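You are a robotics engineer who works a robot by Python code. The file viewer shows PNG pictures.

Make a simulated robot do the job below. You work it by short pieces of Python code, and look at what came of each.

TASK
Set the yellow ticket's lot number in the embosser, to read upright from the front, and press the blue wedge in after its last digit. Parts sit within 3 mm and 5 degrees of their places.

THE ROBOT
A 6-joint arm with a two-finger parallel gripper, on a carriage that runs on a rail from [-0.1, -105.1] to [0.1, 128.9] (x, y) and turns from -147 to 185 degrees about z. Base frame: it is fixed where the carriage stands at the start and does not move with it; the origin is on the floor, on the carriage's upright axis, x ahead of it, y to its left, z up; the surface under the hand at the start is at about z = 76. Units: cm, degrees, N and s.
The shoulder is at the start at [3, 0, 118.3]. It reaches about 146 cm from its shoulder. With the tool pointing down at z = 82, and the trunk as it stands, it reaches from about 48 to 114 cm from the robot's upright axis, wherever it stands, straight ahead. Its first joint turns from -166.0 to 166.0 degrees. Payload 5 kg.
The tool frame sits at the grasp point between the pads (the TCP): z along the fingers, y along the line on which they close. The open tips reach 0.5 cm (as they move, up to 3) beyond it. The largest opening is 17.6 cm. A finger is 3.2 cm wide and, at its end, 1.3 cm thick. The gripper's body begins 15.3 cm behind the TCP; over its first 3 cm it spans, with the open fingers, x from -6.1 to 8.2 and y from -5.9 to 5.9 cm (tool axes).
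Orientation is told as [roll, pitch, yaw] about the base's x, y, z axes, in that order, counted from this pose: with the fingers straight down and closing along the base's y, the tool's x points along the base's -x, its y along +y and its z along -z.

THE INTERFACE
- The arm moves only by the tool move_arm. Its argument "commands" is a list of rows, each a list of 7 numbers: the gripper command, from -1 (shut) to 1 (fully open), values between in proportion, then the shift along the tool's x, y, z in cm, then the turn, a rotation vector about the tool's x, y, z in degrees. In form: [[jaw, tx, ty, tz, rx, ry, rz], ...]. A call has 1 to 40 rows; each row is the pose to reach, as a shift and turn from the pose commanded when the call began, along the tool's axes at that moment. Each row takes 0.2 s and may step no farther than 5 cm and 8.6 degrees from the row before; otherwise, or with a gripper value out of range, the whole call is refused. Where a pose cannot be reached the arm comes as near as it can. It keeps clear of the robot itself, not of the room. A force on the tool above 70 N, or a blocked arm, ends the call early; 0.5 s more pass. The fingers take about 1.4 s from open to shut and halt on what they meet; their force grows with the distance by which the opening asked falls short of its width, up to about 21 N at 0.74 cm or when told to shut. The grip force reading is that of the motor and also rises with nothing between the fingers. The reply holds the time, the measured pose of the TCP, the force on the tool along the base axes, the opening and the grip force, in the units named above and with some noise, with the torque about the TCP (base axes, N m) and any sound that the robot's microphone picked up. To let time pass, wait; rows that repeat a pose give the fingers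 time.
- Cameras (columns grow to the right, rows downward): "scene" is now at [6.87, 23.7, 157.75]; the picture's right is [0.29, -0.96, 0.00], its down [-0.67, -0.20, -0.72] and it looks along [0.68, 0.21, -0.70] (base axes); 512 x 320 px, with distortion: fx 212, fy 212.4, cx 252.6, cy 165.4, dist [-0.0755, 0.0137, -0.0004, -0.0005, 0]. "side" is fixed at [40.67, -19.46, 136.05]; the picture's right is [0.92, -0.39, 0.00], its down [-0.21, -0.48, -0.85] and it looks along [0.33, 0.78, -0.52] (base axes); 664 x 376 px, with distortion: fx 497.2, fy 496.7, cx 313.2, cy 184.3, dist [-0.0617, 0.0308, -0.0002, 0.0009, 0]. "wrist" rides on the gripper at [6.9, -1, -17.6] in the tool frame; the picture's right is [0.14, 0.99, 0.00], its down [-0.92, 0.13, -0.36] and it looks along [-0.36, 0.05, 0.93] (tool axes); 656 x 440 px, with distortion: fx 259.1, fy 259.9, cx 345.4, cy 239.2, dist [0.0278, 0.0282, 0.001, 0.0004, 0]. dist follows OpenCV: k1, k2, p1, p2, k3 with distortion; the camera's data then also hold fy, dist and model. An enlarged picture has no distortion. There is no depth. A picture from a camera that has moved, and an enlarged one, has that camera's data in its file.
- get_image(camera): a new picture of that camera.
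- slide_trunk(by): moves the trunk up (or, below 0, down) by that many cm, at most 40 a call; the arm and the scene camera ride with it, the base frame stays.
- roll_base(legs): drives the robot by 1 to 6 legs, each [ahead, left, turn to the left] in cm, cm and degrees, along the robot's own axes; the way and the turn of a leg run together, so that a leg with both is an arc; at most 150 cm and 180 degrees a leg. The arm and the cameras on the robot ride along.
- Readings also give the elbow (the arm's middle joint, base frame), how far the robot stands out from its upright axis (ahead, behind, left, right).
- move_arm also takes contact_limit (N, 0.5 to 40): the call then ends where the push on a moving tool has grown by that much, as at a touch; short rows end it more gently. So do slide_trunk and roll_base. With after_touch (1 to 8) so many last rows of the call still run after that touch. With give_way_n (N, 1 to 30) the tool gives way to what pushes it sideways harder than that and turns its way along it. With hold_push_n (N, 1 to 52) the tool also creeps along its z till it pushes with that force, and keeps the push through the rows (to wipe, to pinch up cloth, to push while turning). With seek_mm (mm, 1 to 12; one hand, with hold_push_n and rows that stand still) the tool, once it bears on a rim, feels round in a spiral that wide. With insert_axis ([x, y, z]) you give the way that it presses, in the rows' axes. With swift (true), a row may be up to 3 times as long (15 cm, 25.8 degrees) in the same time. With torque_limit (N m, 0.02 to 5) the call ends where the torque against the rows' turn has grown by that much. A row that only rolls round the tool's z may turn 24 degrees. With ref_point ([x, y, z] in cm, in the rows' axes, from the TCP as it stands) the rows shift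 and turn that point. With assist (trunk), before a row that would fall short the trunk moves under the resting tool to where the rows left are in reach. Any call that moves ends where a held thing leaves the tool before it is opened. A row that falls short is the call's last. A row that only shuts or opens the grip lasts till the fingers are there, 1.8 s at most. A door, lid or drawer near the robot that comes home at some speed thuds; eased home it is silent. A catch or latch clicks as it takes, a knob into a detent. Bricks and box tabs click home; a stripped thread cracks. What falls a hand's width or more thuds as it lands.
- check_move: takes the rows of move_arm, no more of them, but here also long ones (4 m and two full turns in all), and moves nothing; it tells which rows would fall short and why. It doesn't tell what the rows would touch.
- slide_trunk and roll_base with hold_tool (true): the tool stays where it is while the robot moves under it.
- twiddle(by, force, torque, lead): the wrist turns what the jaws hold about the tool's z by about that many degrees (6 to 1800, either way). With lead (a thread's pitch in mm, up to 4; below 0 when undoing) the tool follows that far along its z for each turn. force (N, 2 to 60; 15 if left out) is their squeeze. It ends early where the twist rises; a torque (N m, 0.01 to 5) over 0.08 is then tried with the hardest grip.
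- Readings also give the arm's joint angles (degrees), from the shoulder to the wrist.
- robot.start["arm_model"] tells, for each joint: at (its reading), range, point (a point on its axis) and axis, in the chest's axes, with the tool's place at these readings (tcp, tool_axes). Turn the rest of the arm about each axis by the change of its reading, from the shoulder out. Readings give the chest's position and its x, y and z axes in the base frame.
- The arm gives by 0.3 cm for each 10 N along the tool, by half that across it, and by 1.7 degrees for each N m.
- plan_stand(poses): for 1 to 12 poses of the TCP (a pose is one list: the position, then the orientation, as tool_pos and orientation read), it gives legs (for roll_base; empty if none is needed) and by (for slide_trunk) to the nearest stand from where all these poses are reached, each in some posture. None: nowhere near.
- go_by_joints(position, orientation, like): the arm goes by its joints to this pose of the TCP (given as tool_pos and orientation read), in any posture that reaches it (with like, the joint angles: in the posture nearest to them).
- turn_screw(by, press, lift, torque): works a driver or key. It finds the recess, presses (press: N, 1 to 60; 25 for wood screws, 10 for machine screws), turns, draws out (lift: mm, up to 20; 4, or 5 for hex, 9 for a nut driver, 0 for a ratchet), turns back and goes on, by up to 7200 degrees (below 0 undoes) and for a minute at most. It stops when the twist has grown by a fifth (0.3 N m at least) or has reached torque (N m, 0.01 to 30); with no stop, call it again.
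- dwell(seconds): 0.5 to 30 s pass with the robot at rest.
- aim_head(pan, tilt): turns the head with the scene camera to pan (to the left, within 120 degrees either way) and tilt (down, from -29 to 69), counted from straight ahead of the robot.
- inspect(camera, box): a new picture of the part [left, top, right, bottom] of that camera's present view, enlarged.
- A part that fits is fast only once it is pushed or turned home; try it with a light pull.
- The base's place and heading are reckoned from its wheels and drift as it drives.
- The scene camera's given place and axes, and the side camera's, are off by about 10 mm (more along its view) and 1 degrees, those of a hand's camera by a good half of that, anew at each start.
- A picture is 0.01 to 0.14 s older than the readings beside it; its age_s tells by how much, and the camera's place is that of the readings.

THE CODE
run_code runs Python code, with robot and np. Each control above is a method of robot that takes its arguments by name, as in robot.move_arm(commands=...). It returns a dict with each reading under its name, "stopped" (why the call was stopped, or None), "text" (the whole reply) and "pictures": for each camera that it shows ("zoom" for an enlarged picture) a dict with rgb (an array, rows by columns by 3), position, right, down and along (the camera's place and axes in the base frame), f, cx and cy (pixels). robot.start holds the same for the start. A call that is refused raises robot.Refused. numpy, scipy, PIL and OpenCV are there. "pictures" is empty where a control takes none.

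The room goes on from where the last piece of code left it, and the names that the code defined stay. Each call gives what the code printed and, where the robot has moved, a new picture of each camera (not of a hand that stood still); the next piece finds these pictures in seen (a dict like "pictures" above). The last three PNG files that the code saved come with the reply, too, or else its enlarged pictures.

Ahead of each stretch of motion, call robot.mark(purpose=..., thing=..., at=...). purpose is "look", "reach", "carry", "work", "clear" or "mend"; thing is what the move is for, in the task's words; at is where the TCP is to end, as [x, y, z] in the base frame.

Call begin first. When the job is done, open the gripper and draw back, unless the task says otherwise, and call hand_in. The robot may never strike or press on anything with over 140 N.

Request:
begin()

```text
The code runs in /workdir/runs/start0.
time_s: 0.0
tool_pos: [56.58, 50.22, 110.88]
orientation: [0.1, 0.0, -0.1]
wrist_force: [0.2, 0.1, 0.3]
torque: [0.0, 0.01, 0.01]
finger_gap: 17.59
grip_force: 0.1
joint angles: [-43.1, 29.4, 0.0, 103.2, 0.0, 47.4, 43.1]
elbow: [29.15, 24.52, 172.65]
trunk travel left (down, up): [-15.0, 20.0]
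robot x, y, heading: [0.09, 0.08, 0.3]
stands out: [63.8, 24.7, 154.3, 125.8]
chest position: [-0.05, 0.02, 118.3]
chest axes: [[1.0, 0.0, 0.0], [0.0, 1.0, 0.0], [0.0, 0.0, 1.0]]
head pan, tilt: [16.9, 44.3]
at 0 s; pictures: scene, wrist, side
```

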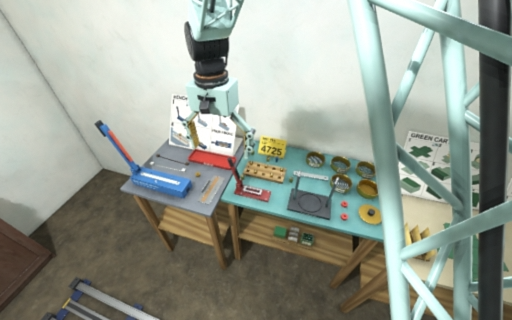

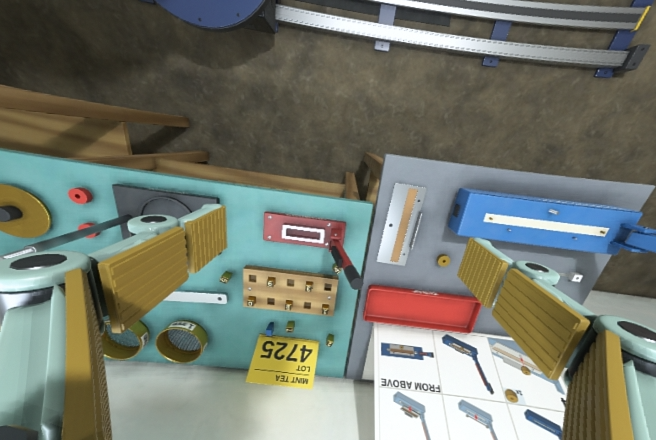

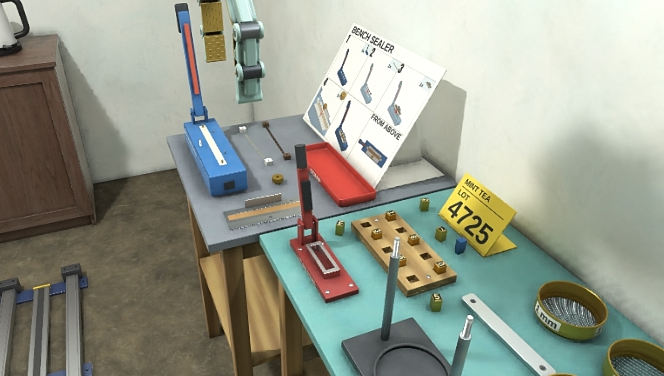

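```python
print(robot.start.keys())
for k,v in robot.start.items():
    if k!='pictures': print(k, v)
for k,v in robot.start['pictures'].items():
    print(k, {a:b for a,b in v.items() if a!='rgb'})
a=robot.inspect(camera='side', box=[280,170,520,330])
b=robot.inspect(camera='wrist', box=[200,190,380,400])
c=robot.inspect(camera='scene', box=[220,130,310,210])
print(a.keys())
print({x:y for x,y in a['pictures']['zoom'].items() if x!='rgb'}, a['pictures']['zoom']['rgb'].shape)
```

```text
dict_keys(['stopped', 'text', 'time_s', 'tool_pos', 'orientation', 'wrist_force', 'torque', 'finger_gap', 'grip_force', 'joint angles', 'elbow', 'trunk travel left (down, up)', 'robot x, y, heading', 'stands out', 'chest position', 'chest axes', 'head pan, tilt', 'pictures', 'arm_model'])
stopped None
text time_s: 0.0
tool_pos: [56.58, 50.22, 110.88]
orientation: [0.1, 0.0, -0.1]
wrist_force: [0.2, 0.1, 0.3]
torque: [0.0, 0.01, 0.01]
finger_gap: 17.59
grip_force: 0.1
joint angles: [-43.1, 29.4, 0.0, 103.2, 0.0, 47.4, 43.1]
elbow: [29.15, 24.52, 172.65]
trunk travel left (down, up): [-15.0, 20.0]
robot x, y, heading: [0.09, 0.08, 0.3]
stands out: [63.8, 24.7, 154.3, 125.8]
chest position: [-0.05, 0.02, 118.3]
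chest axes: [[1.0, 0.0, 0.0], [0.0, 1.0, 0.0], [0.0, 0.0, 1.0]]
head pan, tilt: [16.9, 44.3]
time_s 0.0
tool_pos [56.58, 50.22, 110.88]
orientation [0.1, 0.0, -0.1]
wrist_force [0.2, 0.1, 0.3]
torque [0.0, 0.01, 0.01]
finger_gap 17.59
grip_force 0.1
joint angles [-43.1, 29.4, 0.0, 103.2, 0.0, 47.4, 43.1]
elbow [29.15, 24.52, 172.65]
trunk travel left (down, up) [-15.0, 20.0]
robot x, y, heading [0.09, 0.08, 0.3]
stands out [63.8, 24.7, 154.3, 125.8]
chest position [-0.05, 0.02, 118.3]
chest axes [[1.0, 0.0, 0.0], [0.0, 1.0, 0.0], [0.0, 0.0, 1.0]]
head pan, tilt [16.9, 44.3]
arm_model {'at': [-43.11, 29.36, 0.0, 103.24, 0.0, 47.4, 43.11], 'range': [[-164.0, 164.0], [-84.0, 118.0], [0.0, 0.0], [2.0, 147.0], [-164.0, 164.0], [-115.0, 115.0], [-172.0, 172.0]], 'point': [[3.0, 0.0, -17.8], [3.0, 0.0, 0.0], [9.98, 6.53, 16.98], [29.11, 24.45, 54.41], [39.43, 34.1, 47.53], [56.61, 50.19, 25.88], [56.61, 50.19, 18.88]], 'axis': [[0.0, 0.0, -1.0], [-0.6835, 0.73, 0.0], [0.0, 0.0, 0.0], [-0.6835, 0.73, 0.0], [0.5373, 0.5031, -0.6769], [-0.6835, 0.73, 0.0], [0.0, 0.0, -1.0]], 'slides': [False, False, False, False, False, False, False], 'tcp': [56.62, 50.19, -7.42], 'tool_axes': [[-1.0, 0.0, 0.0], [0.0, 1.0, 0.0], [0.0, 0.0, -1.0]]}
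scene {'position': array([  6.87,  23.7 , 157.75]), 'right': array([ 0.2912, -0.9567,  0.    ]), 'down': array([-0.6681, -0.2034, -0.7158]), 'along': array([ 0.6847,  0.2084, -0.6984]), 'f': 212.0, 'cx': 252.6, 'cy': 165.4, 'fy': 212.4, 'dist': array([-0.0755,  0.0137, -0.0004, -0.0005,  0.    ]), 'model': 'radial', 'age_s': 0.104}
wrist {'position': array([ 49.59,  49.24, 128.46]), 'right': array([-0.1383,  0.9904,  0.0024]), 'down': array([0.9235, 0.1281, 0.3617]), 'along': array([ 0.358 ,  0.0523, -0.9323]), 'f': 259.1, 'cx': 345.4, 'cy': 239.2, 'fy': 259.9, 'dist': array([0.0278, 0.0282, 0.001 , 0.0004, 0.    ]), 'model': 'radial', 'age_s': 0.094}
side {'position': array([ 40.67, -19.46, 136.05]), 'right': array([ 0.9201, -0.3917,  0.    ]), 'down': array([-0.2054, -0.4825, -0.8515]), 'along': array([ 0.3336,  0.7834, -0.5244]), 'f': 497.2, 'cx': 313.2, 'cy': 184.3, 'fy': 496.7, 'dist': array([-0.0617,  0.0308, -0.0002,  0.0009,  0.    ]), 'model': 'radial', 'age_s': 0.09}
dict_keys(['stopped', 'text', '2.32 times; it has an f, cx and cy of its own', 'pictures'])
{'position': array([ 40.67, -19.46, 136.05]), 'right': array([ 0.9201, -0.3917,  0.    ]), 'down': array([-0.2054, -0.4825, -0.8515]), 'along': array([ 0.3336,  0.7834, -0.5244]), 'f': 1153.8, 'cx': 127.5, 'cy': 33.3, 'age_s': 0.09} (377, 664, 3)
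at 0 s; pictures: 002_zoom.png, 003_zoom.png, 004_zoom.png
```

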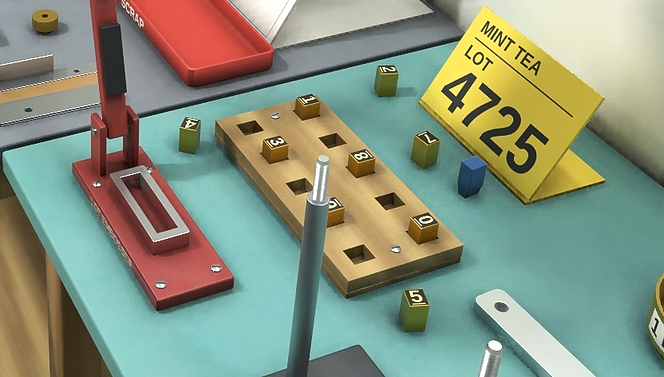

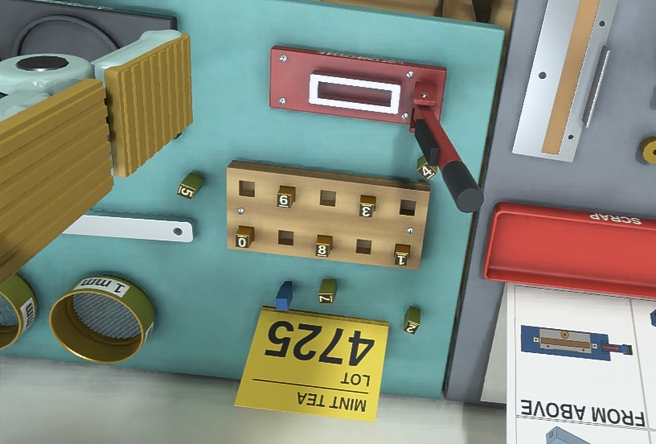

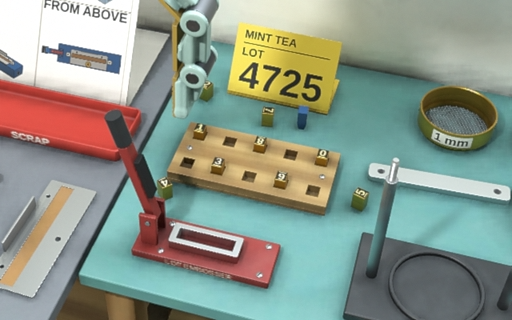

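```python
from PIL import Image
import cv2
Z={}
def zoom(name,cam,box):
    r=robot.inspect(camera=cam, box=box)
    Z[name]=r['pictures']['zoom']
    return Z[name]
def save(name,ims):
    h=max(i.shape[0] for i in ims)
    out=np.concatenate([np.pad(i,((0,h-i.shape[0]),(0,0),(0,0))) for i in ims],axis=1)
    Image.fromarray(out.astype(np.uint8)).save(name)
def up(im,s): return cv2.resize(im,None,fx=s,fy=s,interpolation=cv2.INTER_CUBIC)
zoom('s_emb','side',[270,225,380,305])
zoom('w_emb','wrist',[255,195,365,268])
zoom('c_emb','scene',[226,172,276,206])
for n in ['s_emb','w_emb','c_emb']:
    print(n,Z[n]['rgb'].shape,Z[n]['f'],Z[n]['cx'],Z[n]['cy'])
    save(n+'.png',[up(Z[n]['rgb'],2)])
```

```text
s_emb (377, 664, 3) 2323.8 276.8 -190.5
w_emb (444, 656, 3) 1549.7 538.6 267.9
c_emb (320, 512, 3) 1990.6 271.0 -62.3
at 0 s; pictures: s_emb.png, w_emb.png, c_emb.png
```

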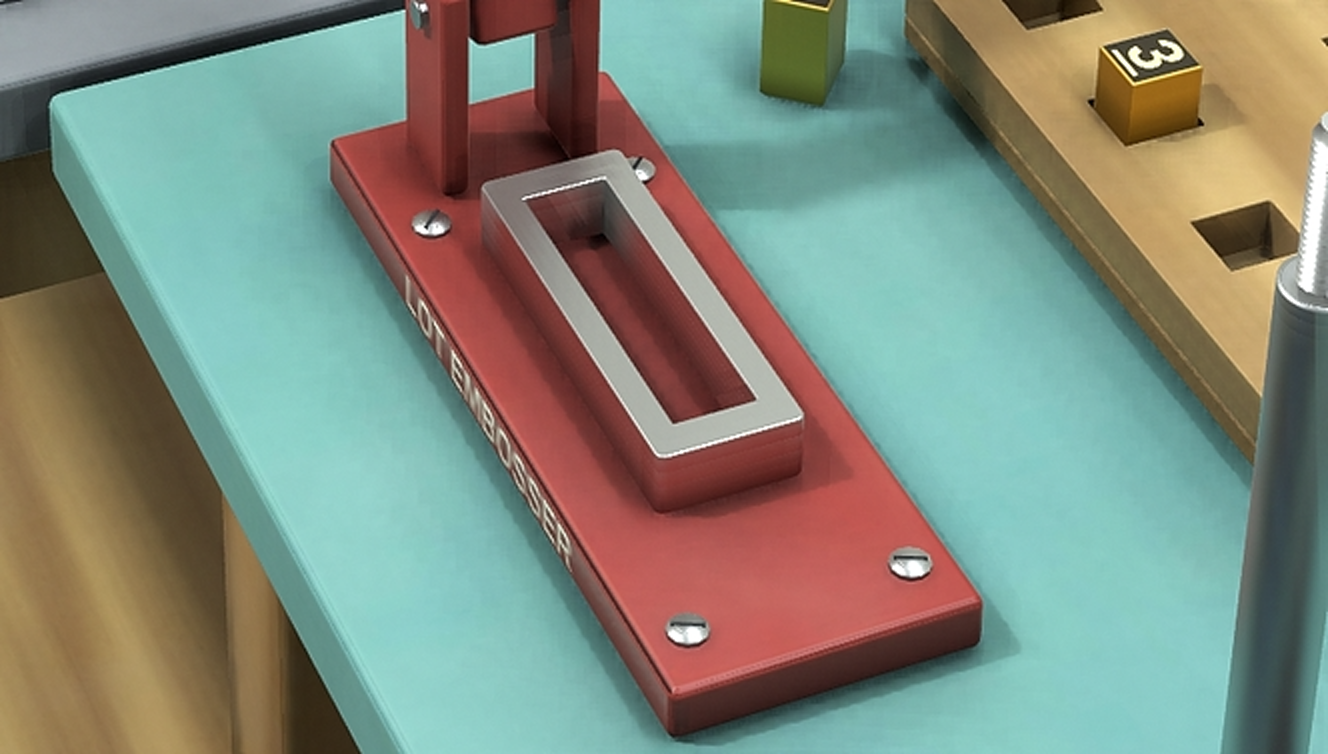

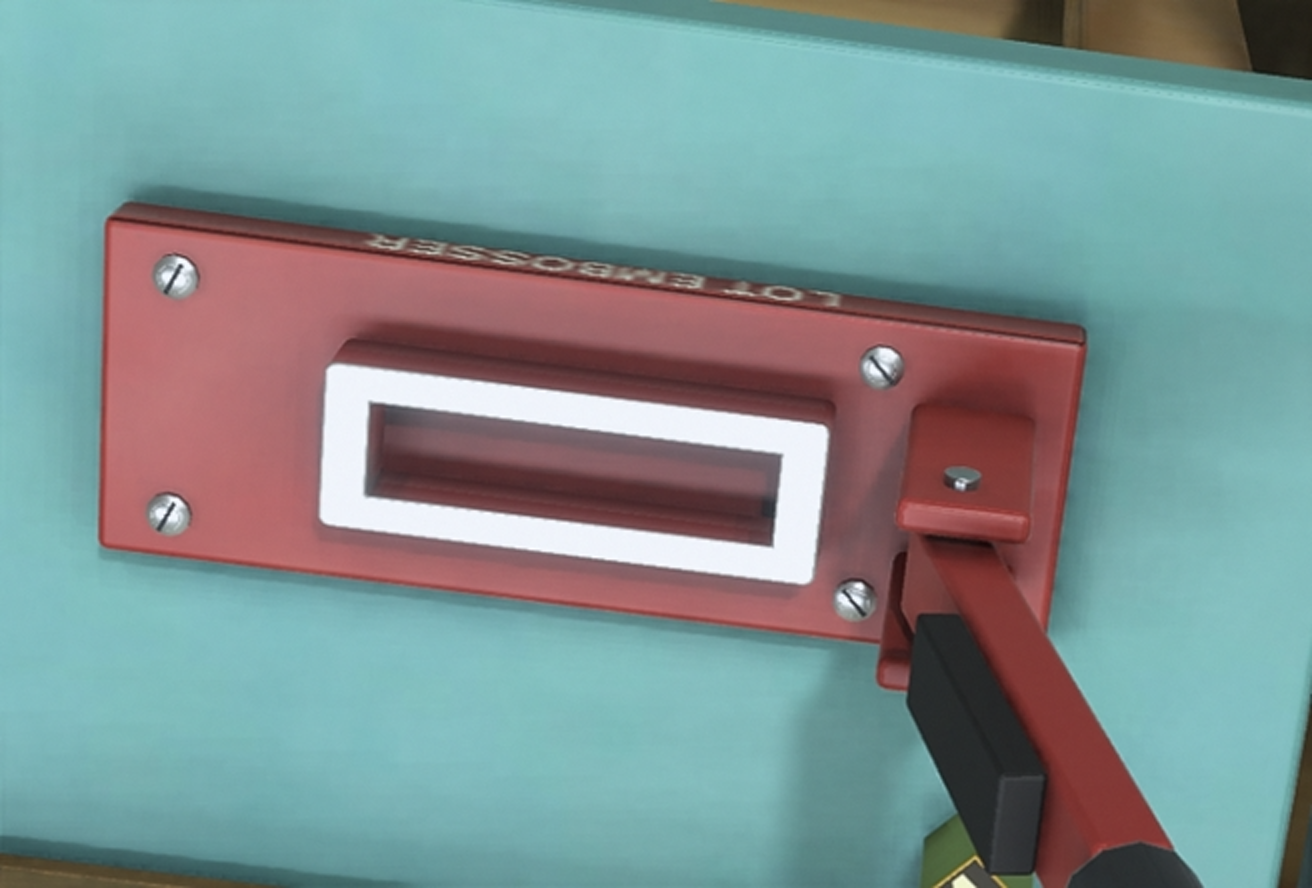

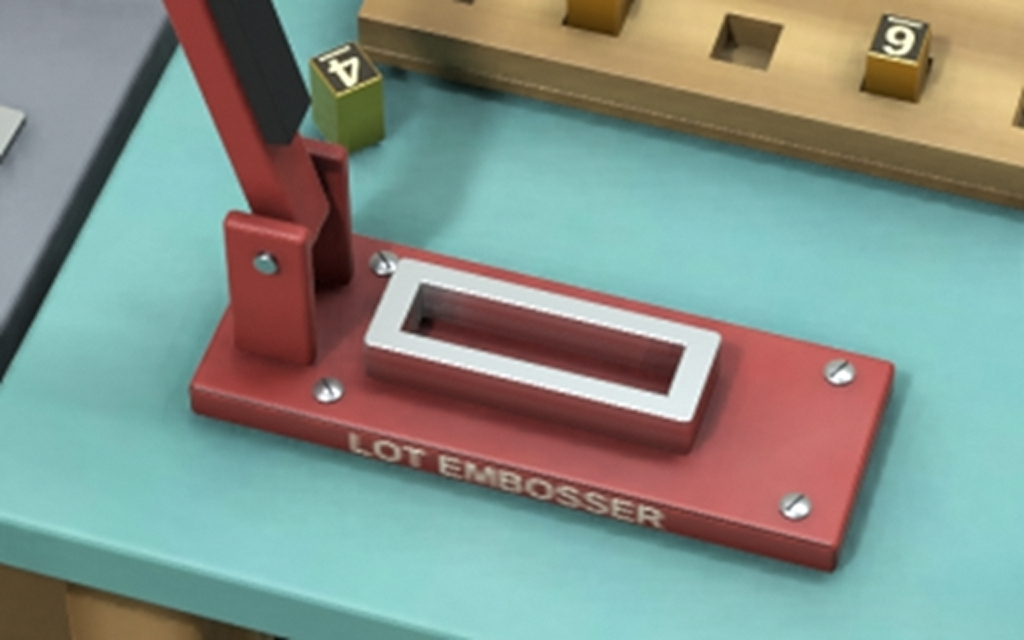

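```python
def zz(name,cam,c,half,aspect=None):
    box=[c[0]-half,c[1]-half*0.6,c[0]+half,c[1]+half*0.6]
    return zoom(name,cam,[int(round(b)) for b in box])
S={'4':(340,228),'2':(425,205),'7':(441,234),'w':(461,246),'5':(436,302)}
W={'4':(338,270),'2':(330,340),'7':(290,326),'w':(270,329),'5':(226,277)}
C={'4':(241,179),'2':(251,152),'7':(266,159),'w':(275,160),'5':(291,182)}
def crop(z,half=110):
    h,w,_=z['rgb'].shape
    return z['rgb'][max(0,h//2-half):h//2+half,w//2-half:w//2+half]
for nm,D,cam,hf in [('s',S,'side',50),('w',W,'wrist',50),('c',C,'scene',40)]:
    ims=[]
    for k,c in D.items():
        z=zz(nm+k,cam,c,hf)
        ims.append(up(crop(z,90 if nm!='c' else 60),2 if nm!='c' else 3))
    save(nm+'_all.png',ims)
```

```text
at 0 s; pictures: s_all.png, w_all.png, c_all.png
```

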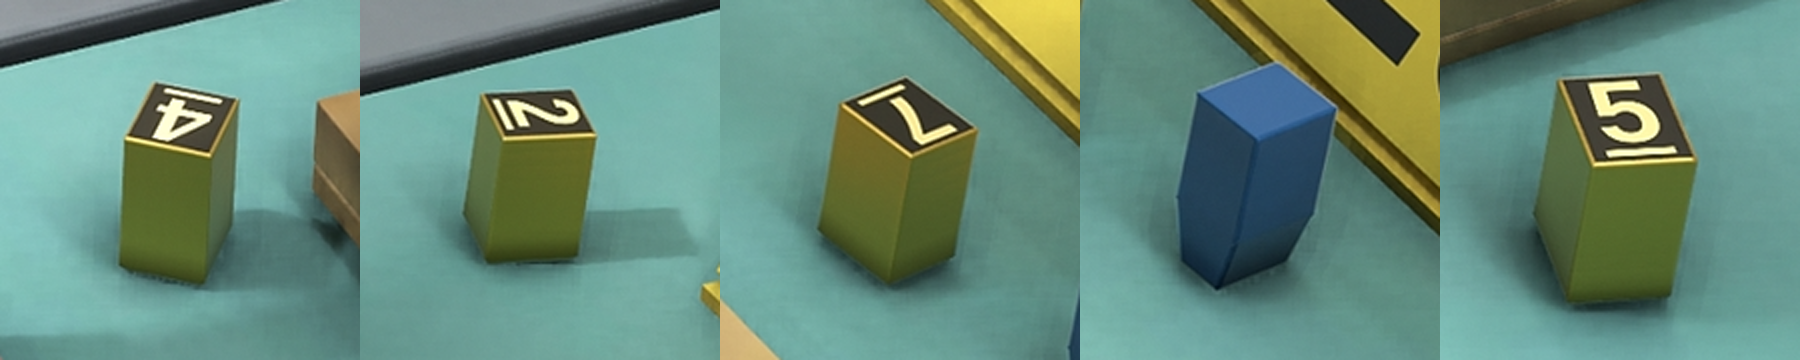

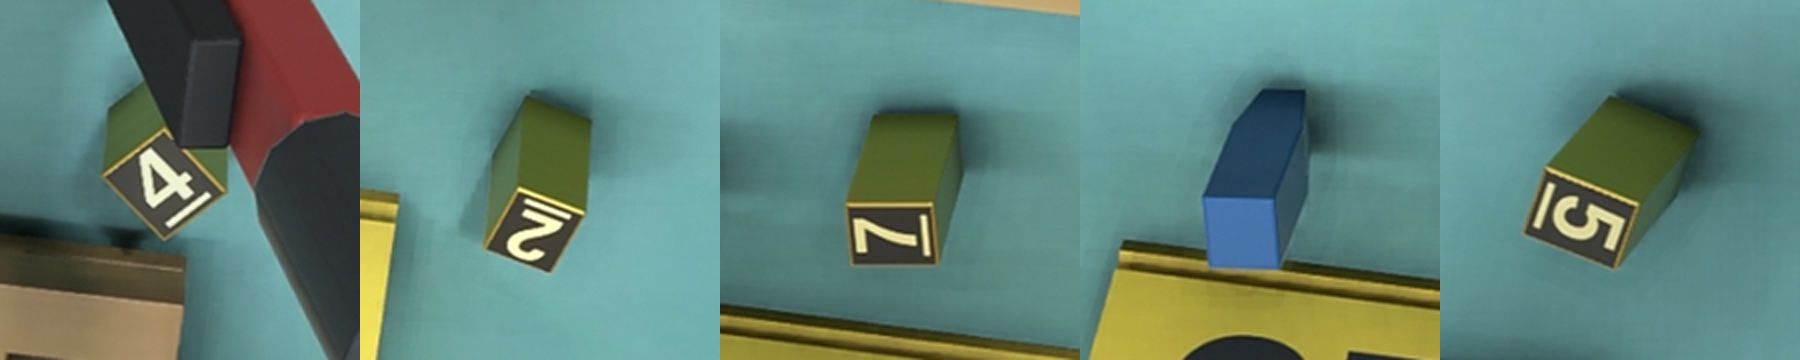

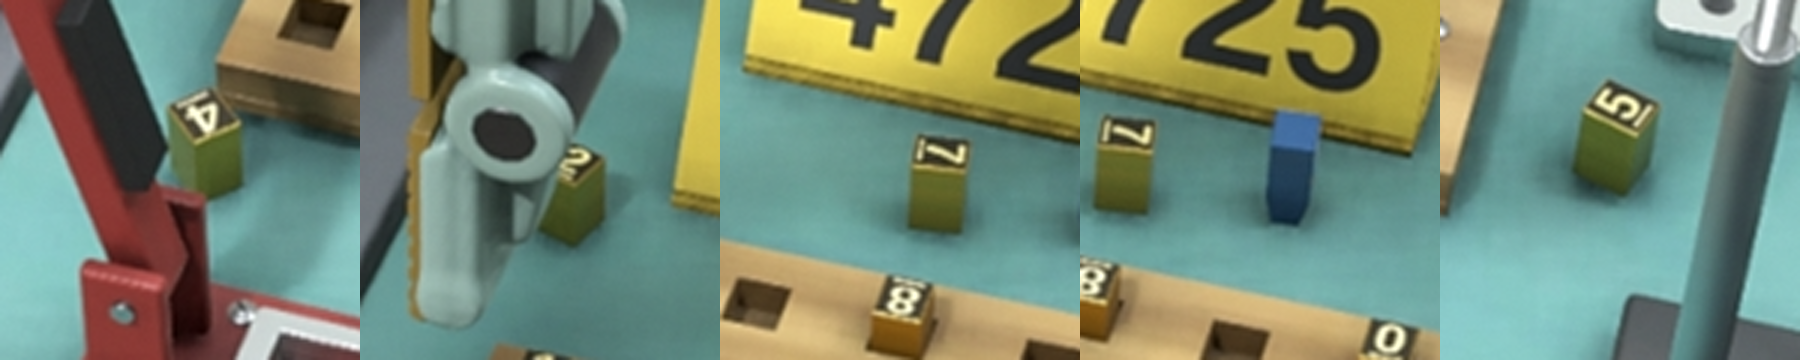

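```python
from scipy.spatial.transform import Rotation as Rot
from scipy.optimize import least_squares
np.set_printoptions(precision=3,suppress=True,linewidth=160)
def ray(z,u,v):
    if 'dist' in z and z.get('dist') is not None:
        K=np.array([[z['f'],0,z['cx']],[0,z.get('fy',z['f']),z['cy']],[0,0,1]])
        x,y=cv2.undistortPoints(np.array([[[u,v]]],float),K,np.array(z['dist']))[0,0]
    else:
        x=(u-z['cx'])/z['f']; y=(v-z['cy'])/z['f']
    d=z['along']+x*z['right']+y*z['down']
    return np.array(z['position'],float),d/np.linalg.norm(d)
def tri(rays):
    A=np.zeros((3,3));b=np.zeros(3)
    for p,d in rays:
        M=np.eye(3)-np.outer(d,d);A+=M;b+=M@p
    X=np.linalg.solve(A,b)
    return X,[np.linalg.norm(np.cross(X-p,d)) for p,d in rays]
def onz(r,zv):
    p,d=r; return p+d*(zv-p[2])/d[2]
def h(u,v,s=2): return ((u+0.5)/s-0.5,(v+0.5)/s-0.5)
obs={}
def add(pt,im,u,v,s=2): obs.setdefault(pt,[]).append((im,)+h(u,v,s))
for pt,a,b,c in [('iFL',(521,198),(782,455),(401,331)),('iBL',(606,178),(773,547),(421,283)),('iBR',(757,400),(364,495),(686,347)),('iFR',(672,424),(370,402),(668,395)),
   ('sFL',(431,223),(882,367),(328,390)),('sBL',(638,168),(855,600),(384,263)),('sBR',(910,563),(168,514),(839,371)),('sFR',(688,629),(177,276),(794,506))]:
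    add(pt,'s_emb',*a);add(pt,'w_emb',*b);add(pt,'c_emb',*c)
# type tops: corners: BL(bar left),BR(bar right),TR,TL as read upright
def addc(pt,nm,idx,u,v):
    z=Z[nm];hh,ww,_=z['rgb'].shape
    half=90 if nm[0]!='c' else 60; s=2 if nm[0]!='c' else 3
    a,b=h(u-360*idx,v,s)
    obs.setdefault(pt,[]).append((nm,a+ww//2-half,b+hh//2-half))
T={'4':{'s':[(240,98),(156,82),(124,138),(211,155)],'w':[(164,241),(227,191),(165,127),(103,176)]},
   '2':{'s':[(480,93),(501,138),(596,135),(574,90)],'w':[(586,211),(519,187),(484,247),(552,273)]},
   '7':{'s':[(906,77),(840,104),(911,156),(979,128)],'w':[(941,266),(934,202),(846,203),(849,266)]},
   'w':{'s':[(1275,63),(1197,94),(1256,140),(1336,109)],'w':[(1281,268),(1274,197),(1204,196),(1209,268)]},
   '5':{'s':[(1591,165),(1697,161),(1662,73),(1558,77)],'w':[(1547,168),(1524,233),(1617,269),(1639,203)]}}
for idx,k in enumerate(['4','2','7','w','5']):
    for cam in 'sw':
        for j,(u,v) in enumerate(T[k][cam]): addc(k+'_%d'%j,cam+k,idx,u,v)
P={}
for pt,o in obs.items():
    X,e=tri([ray(Z[n],u,v) for n,u,v in o]);P[pt]=X
    print(pt,X,np.round(e,2))
```

```text
iFL [68.014 46.519 78.388] [0.31 0.3  0.54]
iBL [69.798 46.547 78.274] [0.35 0.29 0.54]
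iBR [69.791 39.44  78.23 ] [0.36 0.29 0.56]
iFR [68.079 39.447 78.267] [0.33 0.3  0.54]
sFL [66.664 48.039 77.053] [0.32 0.27 0.51]
sBL [71.146 48.046 77.015] [0.35 0.29 0.53]
sBR [71.186 35.726 76.874] [0.34 0.31 0.56]
sFR [66.736 35.758 76.864] [0.37 0.29 0.56]
4_0 [77.462 51.323 78.355] [0.15 0.15]
4_1 [76.415 52.239 78.342] [0.17 0.17]
4_2 [75.33  51.069 78.371] [0.14 0.14]
4_3 [76.395 50.168 78.339] [0.14 0.14]
2_0 [96.174 52.898 78.098] [0.14 0.14]
2_1 [95.743 51.591 78.11 ] [0.12 0.12]
2_2 [97.314 51.106 78.049] [0.13 0.13]
2_3 [97.788 52.448 78.024] [0.13 0.13]
7_0 [94.586 42.919 78.017] [0.1 0.1]
7_1 [93.163 42.696 78.039] [0.13 0.13]
7_2 [93.371 41.117 78.065] [0.12 0.12]
7_3 [94.744 41.26  78.108] [0.11 0.11]
w_0 [95.735 37.97  78.49 ] [0.1 0.1]
w_1 [94.144 37.787 78.505] [0.11 0.11]
w_2 [94.286 36.537 78.5  ] [0.1 0.1]
w_3 [95.877 36.68  78.507] [0.08 0.08]
5_0 [81.283 26.327 78.104] [0.08 0.08]
5_1 [82.627 25.88  78.047] [0.09 0.09]
5_2 [83.123 27.389 78.066] [0.12 0.12]
5_3 [81.754 27.812 78.141] [0.11 0.11]
at 0 s; pictures: none, as the robot has not moved
```

```python
zoom('s_lev','side',[250,135,400,275])
zoom('w_lev','wrist',[235,225,385,345])
zoom('c_lev','scene',[215,145,295,205])
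for n in ['s_lev','w_lev','c_lev']:
    save(n+'.png',[up(Z[n]['rgb'],2)])
```

```text
at 0 s; pictures: s_lev.png, w_lev.png, c_lev.png
```

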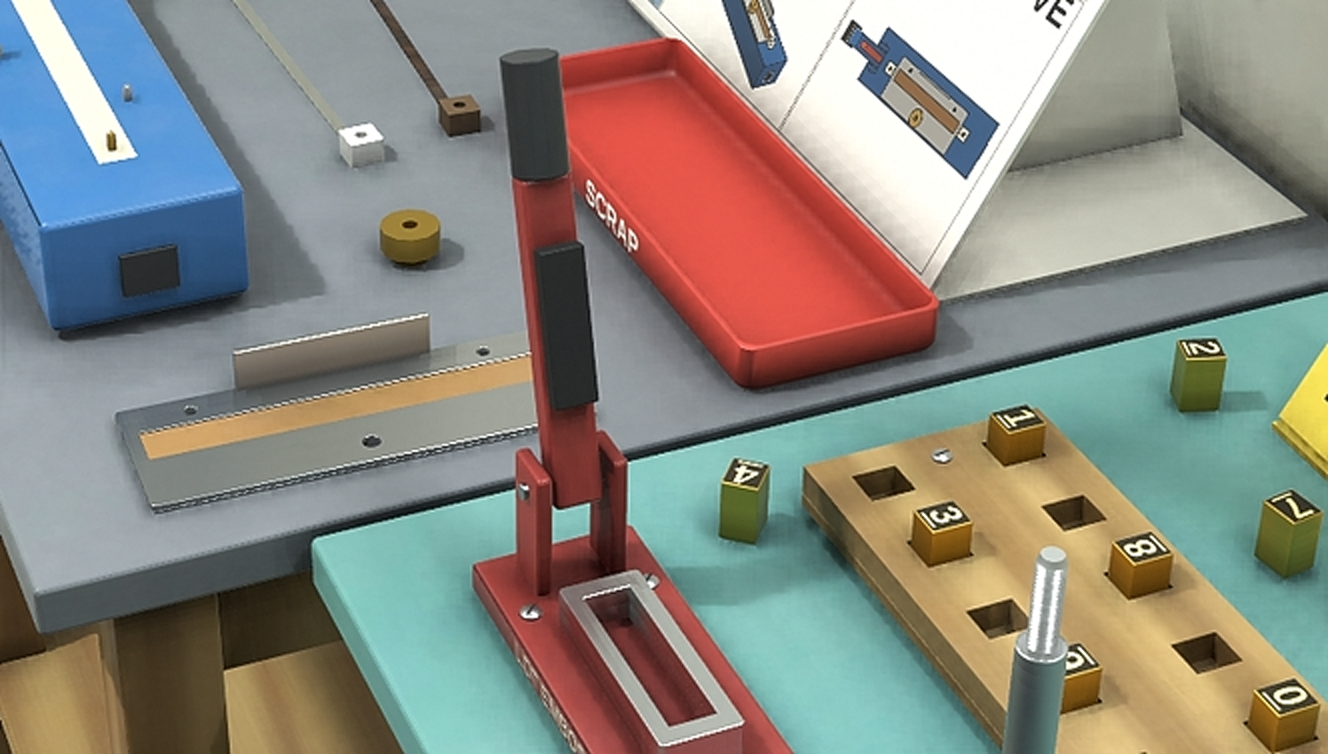

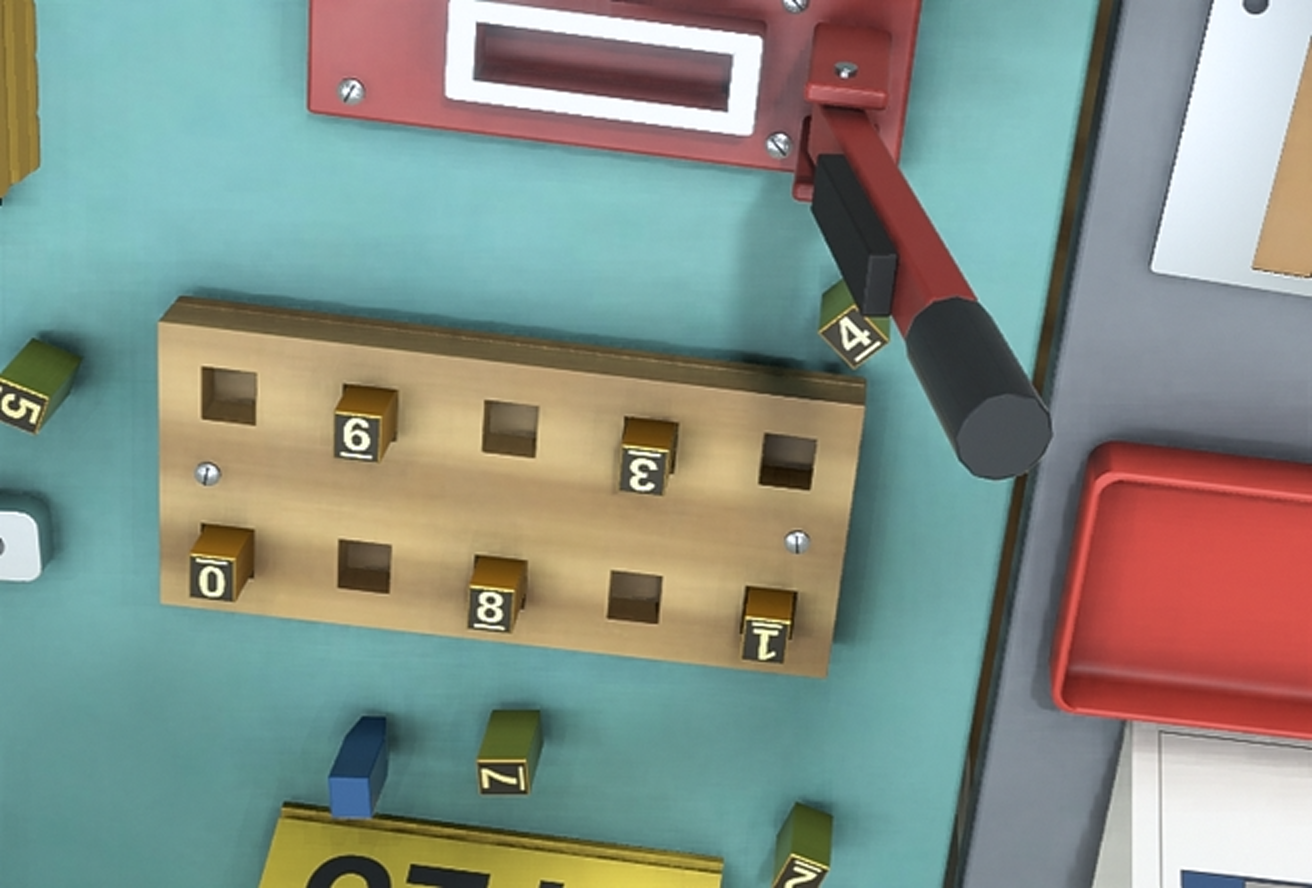

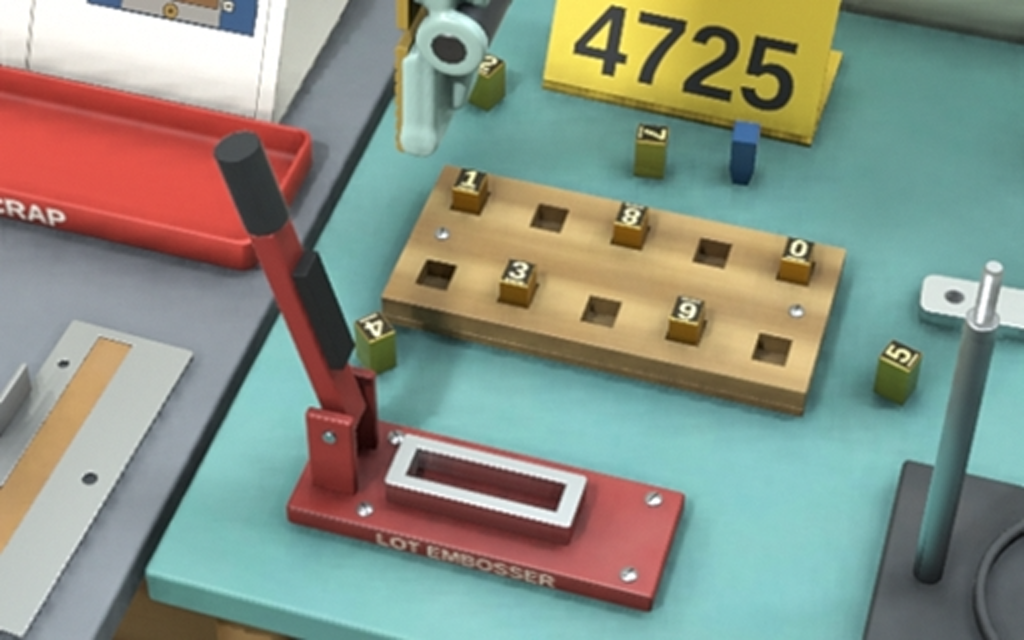

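```python
zoom('s_gr','side',[170,0,300,115])
zoom('c_gr','scene',[150,50,290,170])
zoom('s_wd','side',[430,215,500,275])
for n in ['s_gr','c_gr','s_wd']:
    save(n+'.png',[up(Z[n]['rgb'],2)])
```

```text
at 0 s; pictures: s_gr.png, c_gr.png, s_wd.png
```

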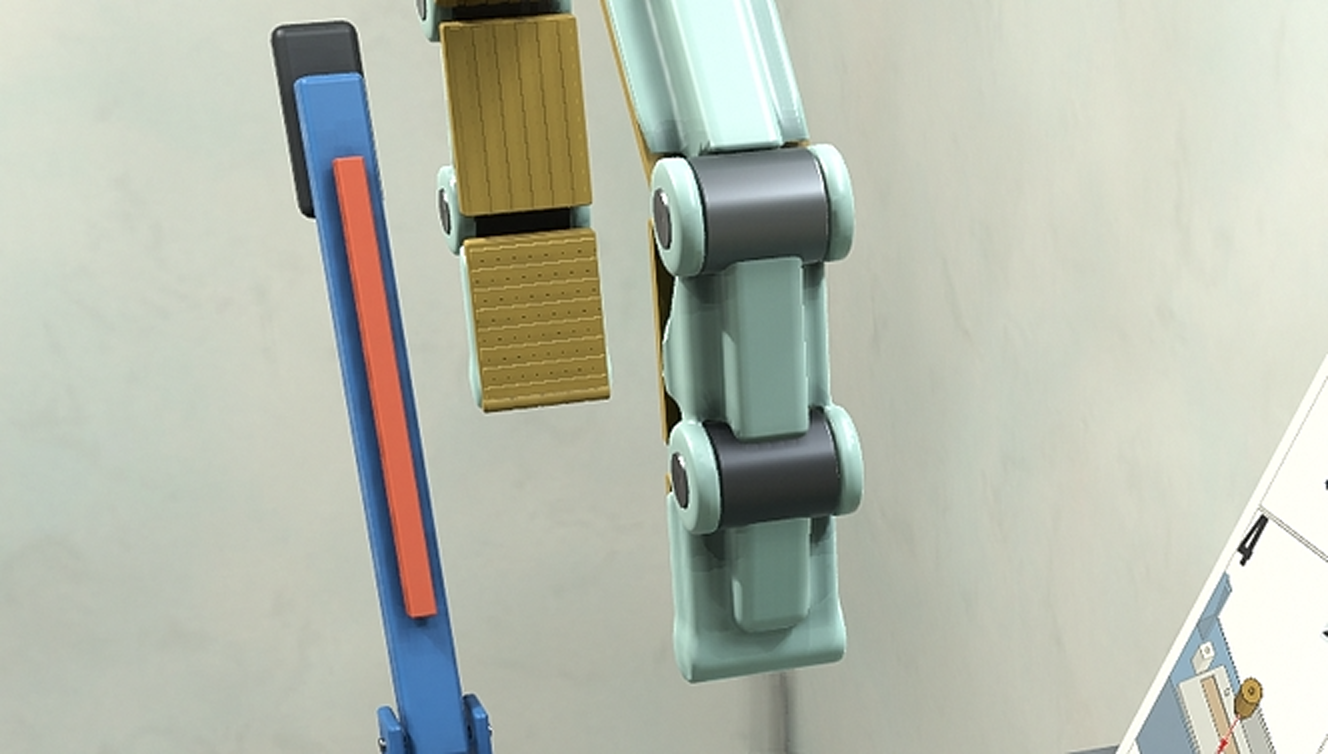

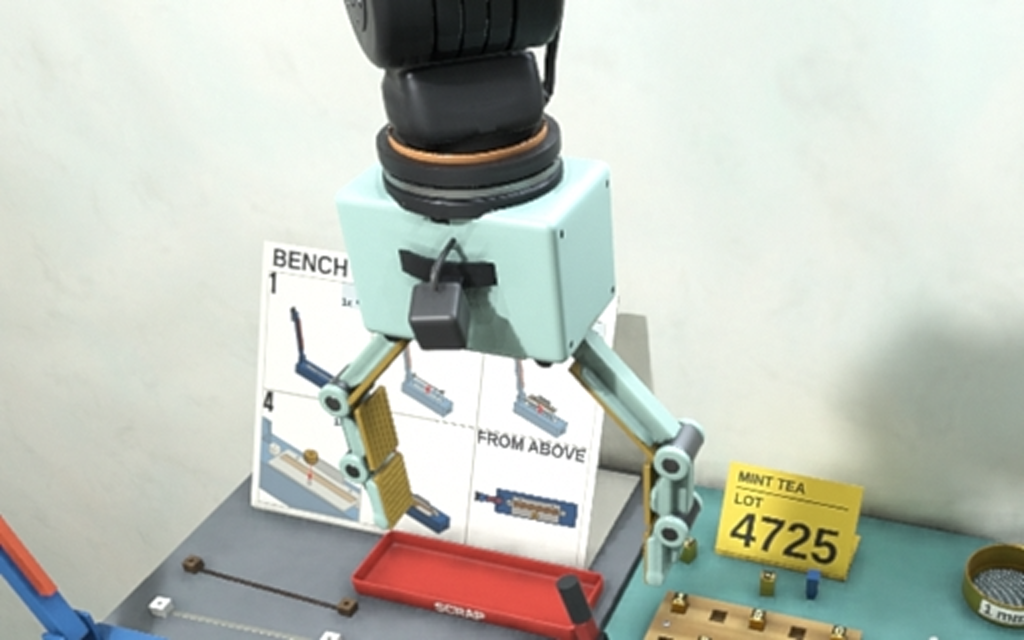

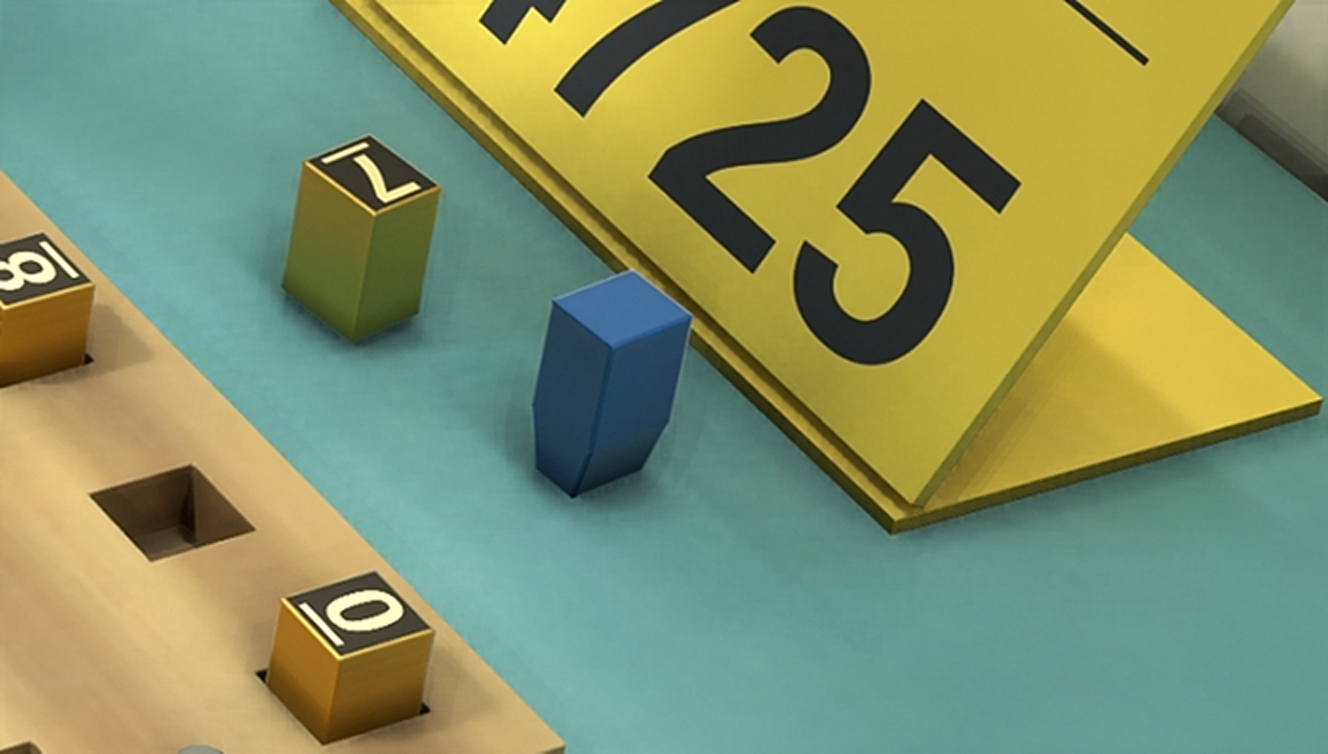

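```python
for n in Z:
    if n[0]=='w': print(n,Z[n]['position'],Z[n]['along'],Z[n]['right'])
r=robot.get_image(camera='wrist'); print(r.keys(), r['text'])
zoom('w_fl','wrist',[150,190,260,290])
zoom('w_fr','wrist',[430,225,540,325])
zoom('c_all','scene',[225,125,385,235])
for n in ['w_fl','w_fr','c_all']:
    save(n+'.png',[up(Z[n]['rgb'],2)])
```

```text
w_emb [ 49.59  49.24 128.46] [ 0.358  0.052 -0.932] [-0.138  0.99   0.002]
w4 [ 49.59  49.24 128.46] [ 0.358  0.052 -0.932] [-0.138  0.99   0.002]
w2 [ 49.59  49.24 128.46] [ 0.358  0.052 -0.932] [-0.138  0.99   0.002]
w7 [ 49.59  49.24 128.46] [ 0.358  0.052 -0.932] [-0.138  0.99   0.002]
ww [ 49.59  49.24 128.46] [ 0.358  0.052 -0.932] [-0.138  0.99   0.002]
w5 [ 49.59  49.24 128.46] [ 0.358  0.052 -0.932] [-0.138  0.99   0.002]
w_lev [ 49.59  49.24 128.46] [ 0.358  0.052 -0.932] [-0.138  0.99   0.002]
dict_keys(['stopped', 'text', 'taken', 'pictures']) taken
at 0 s; pictures: w_fl.png, w_fr.png, c_all.png
```

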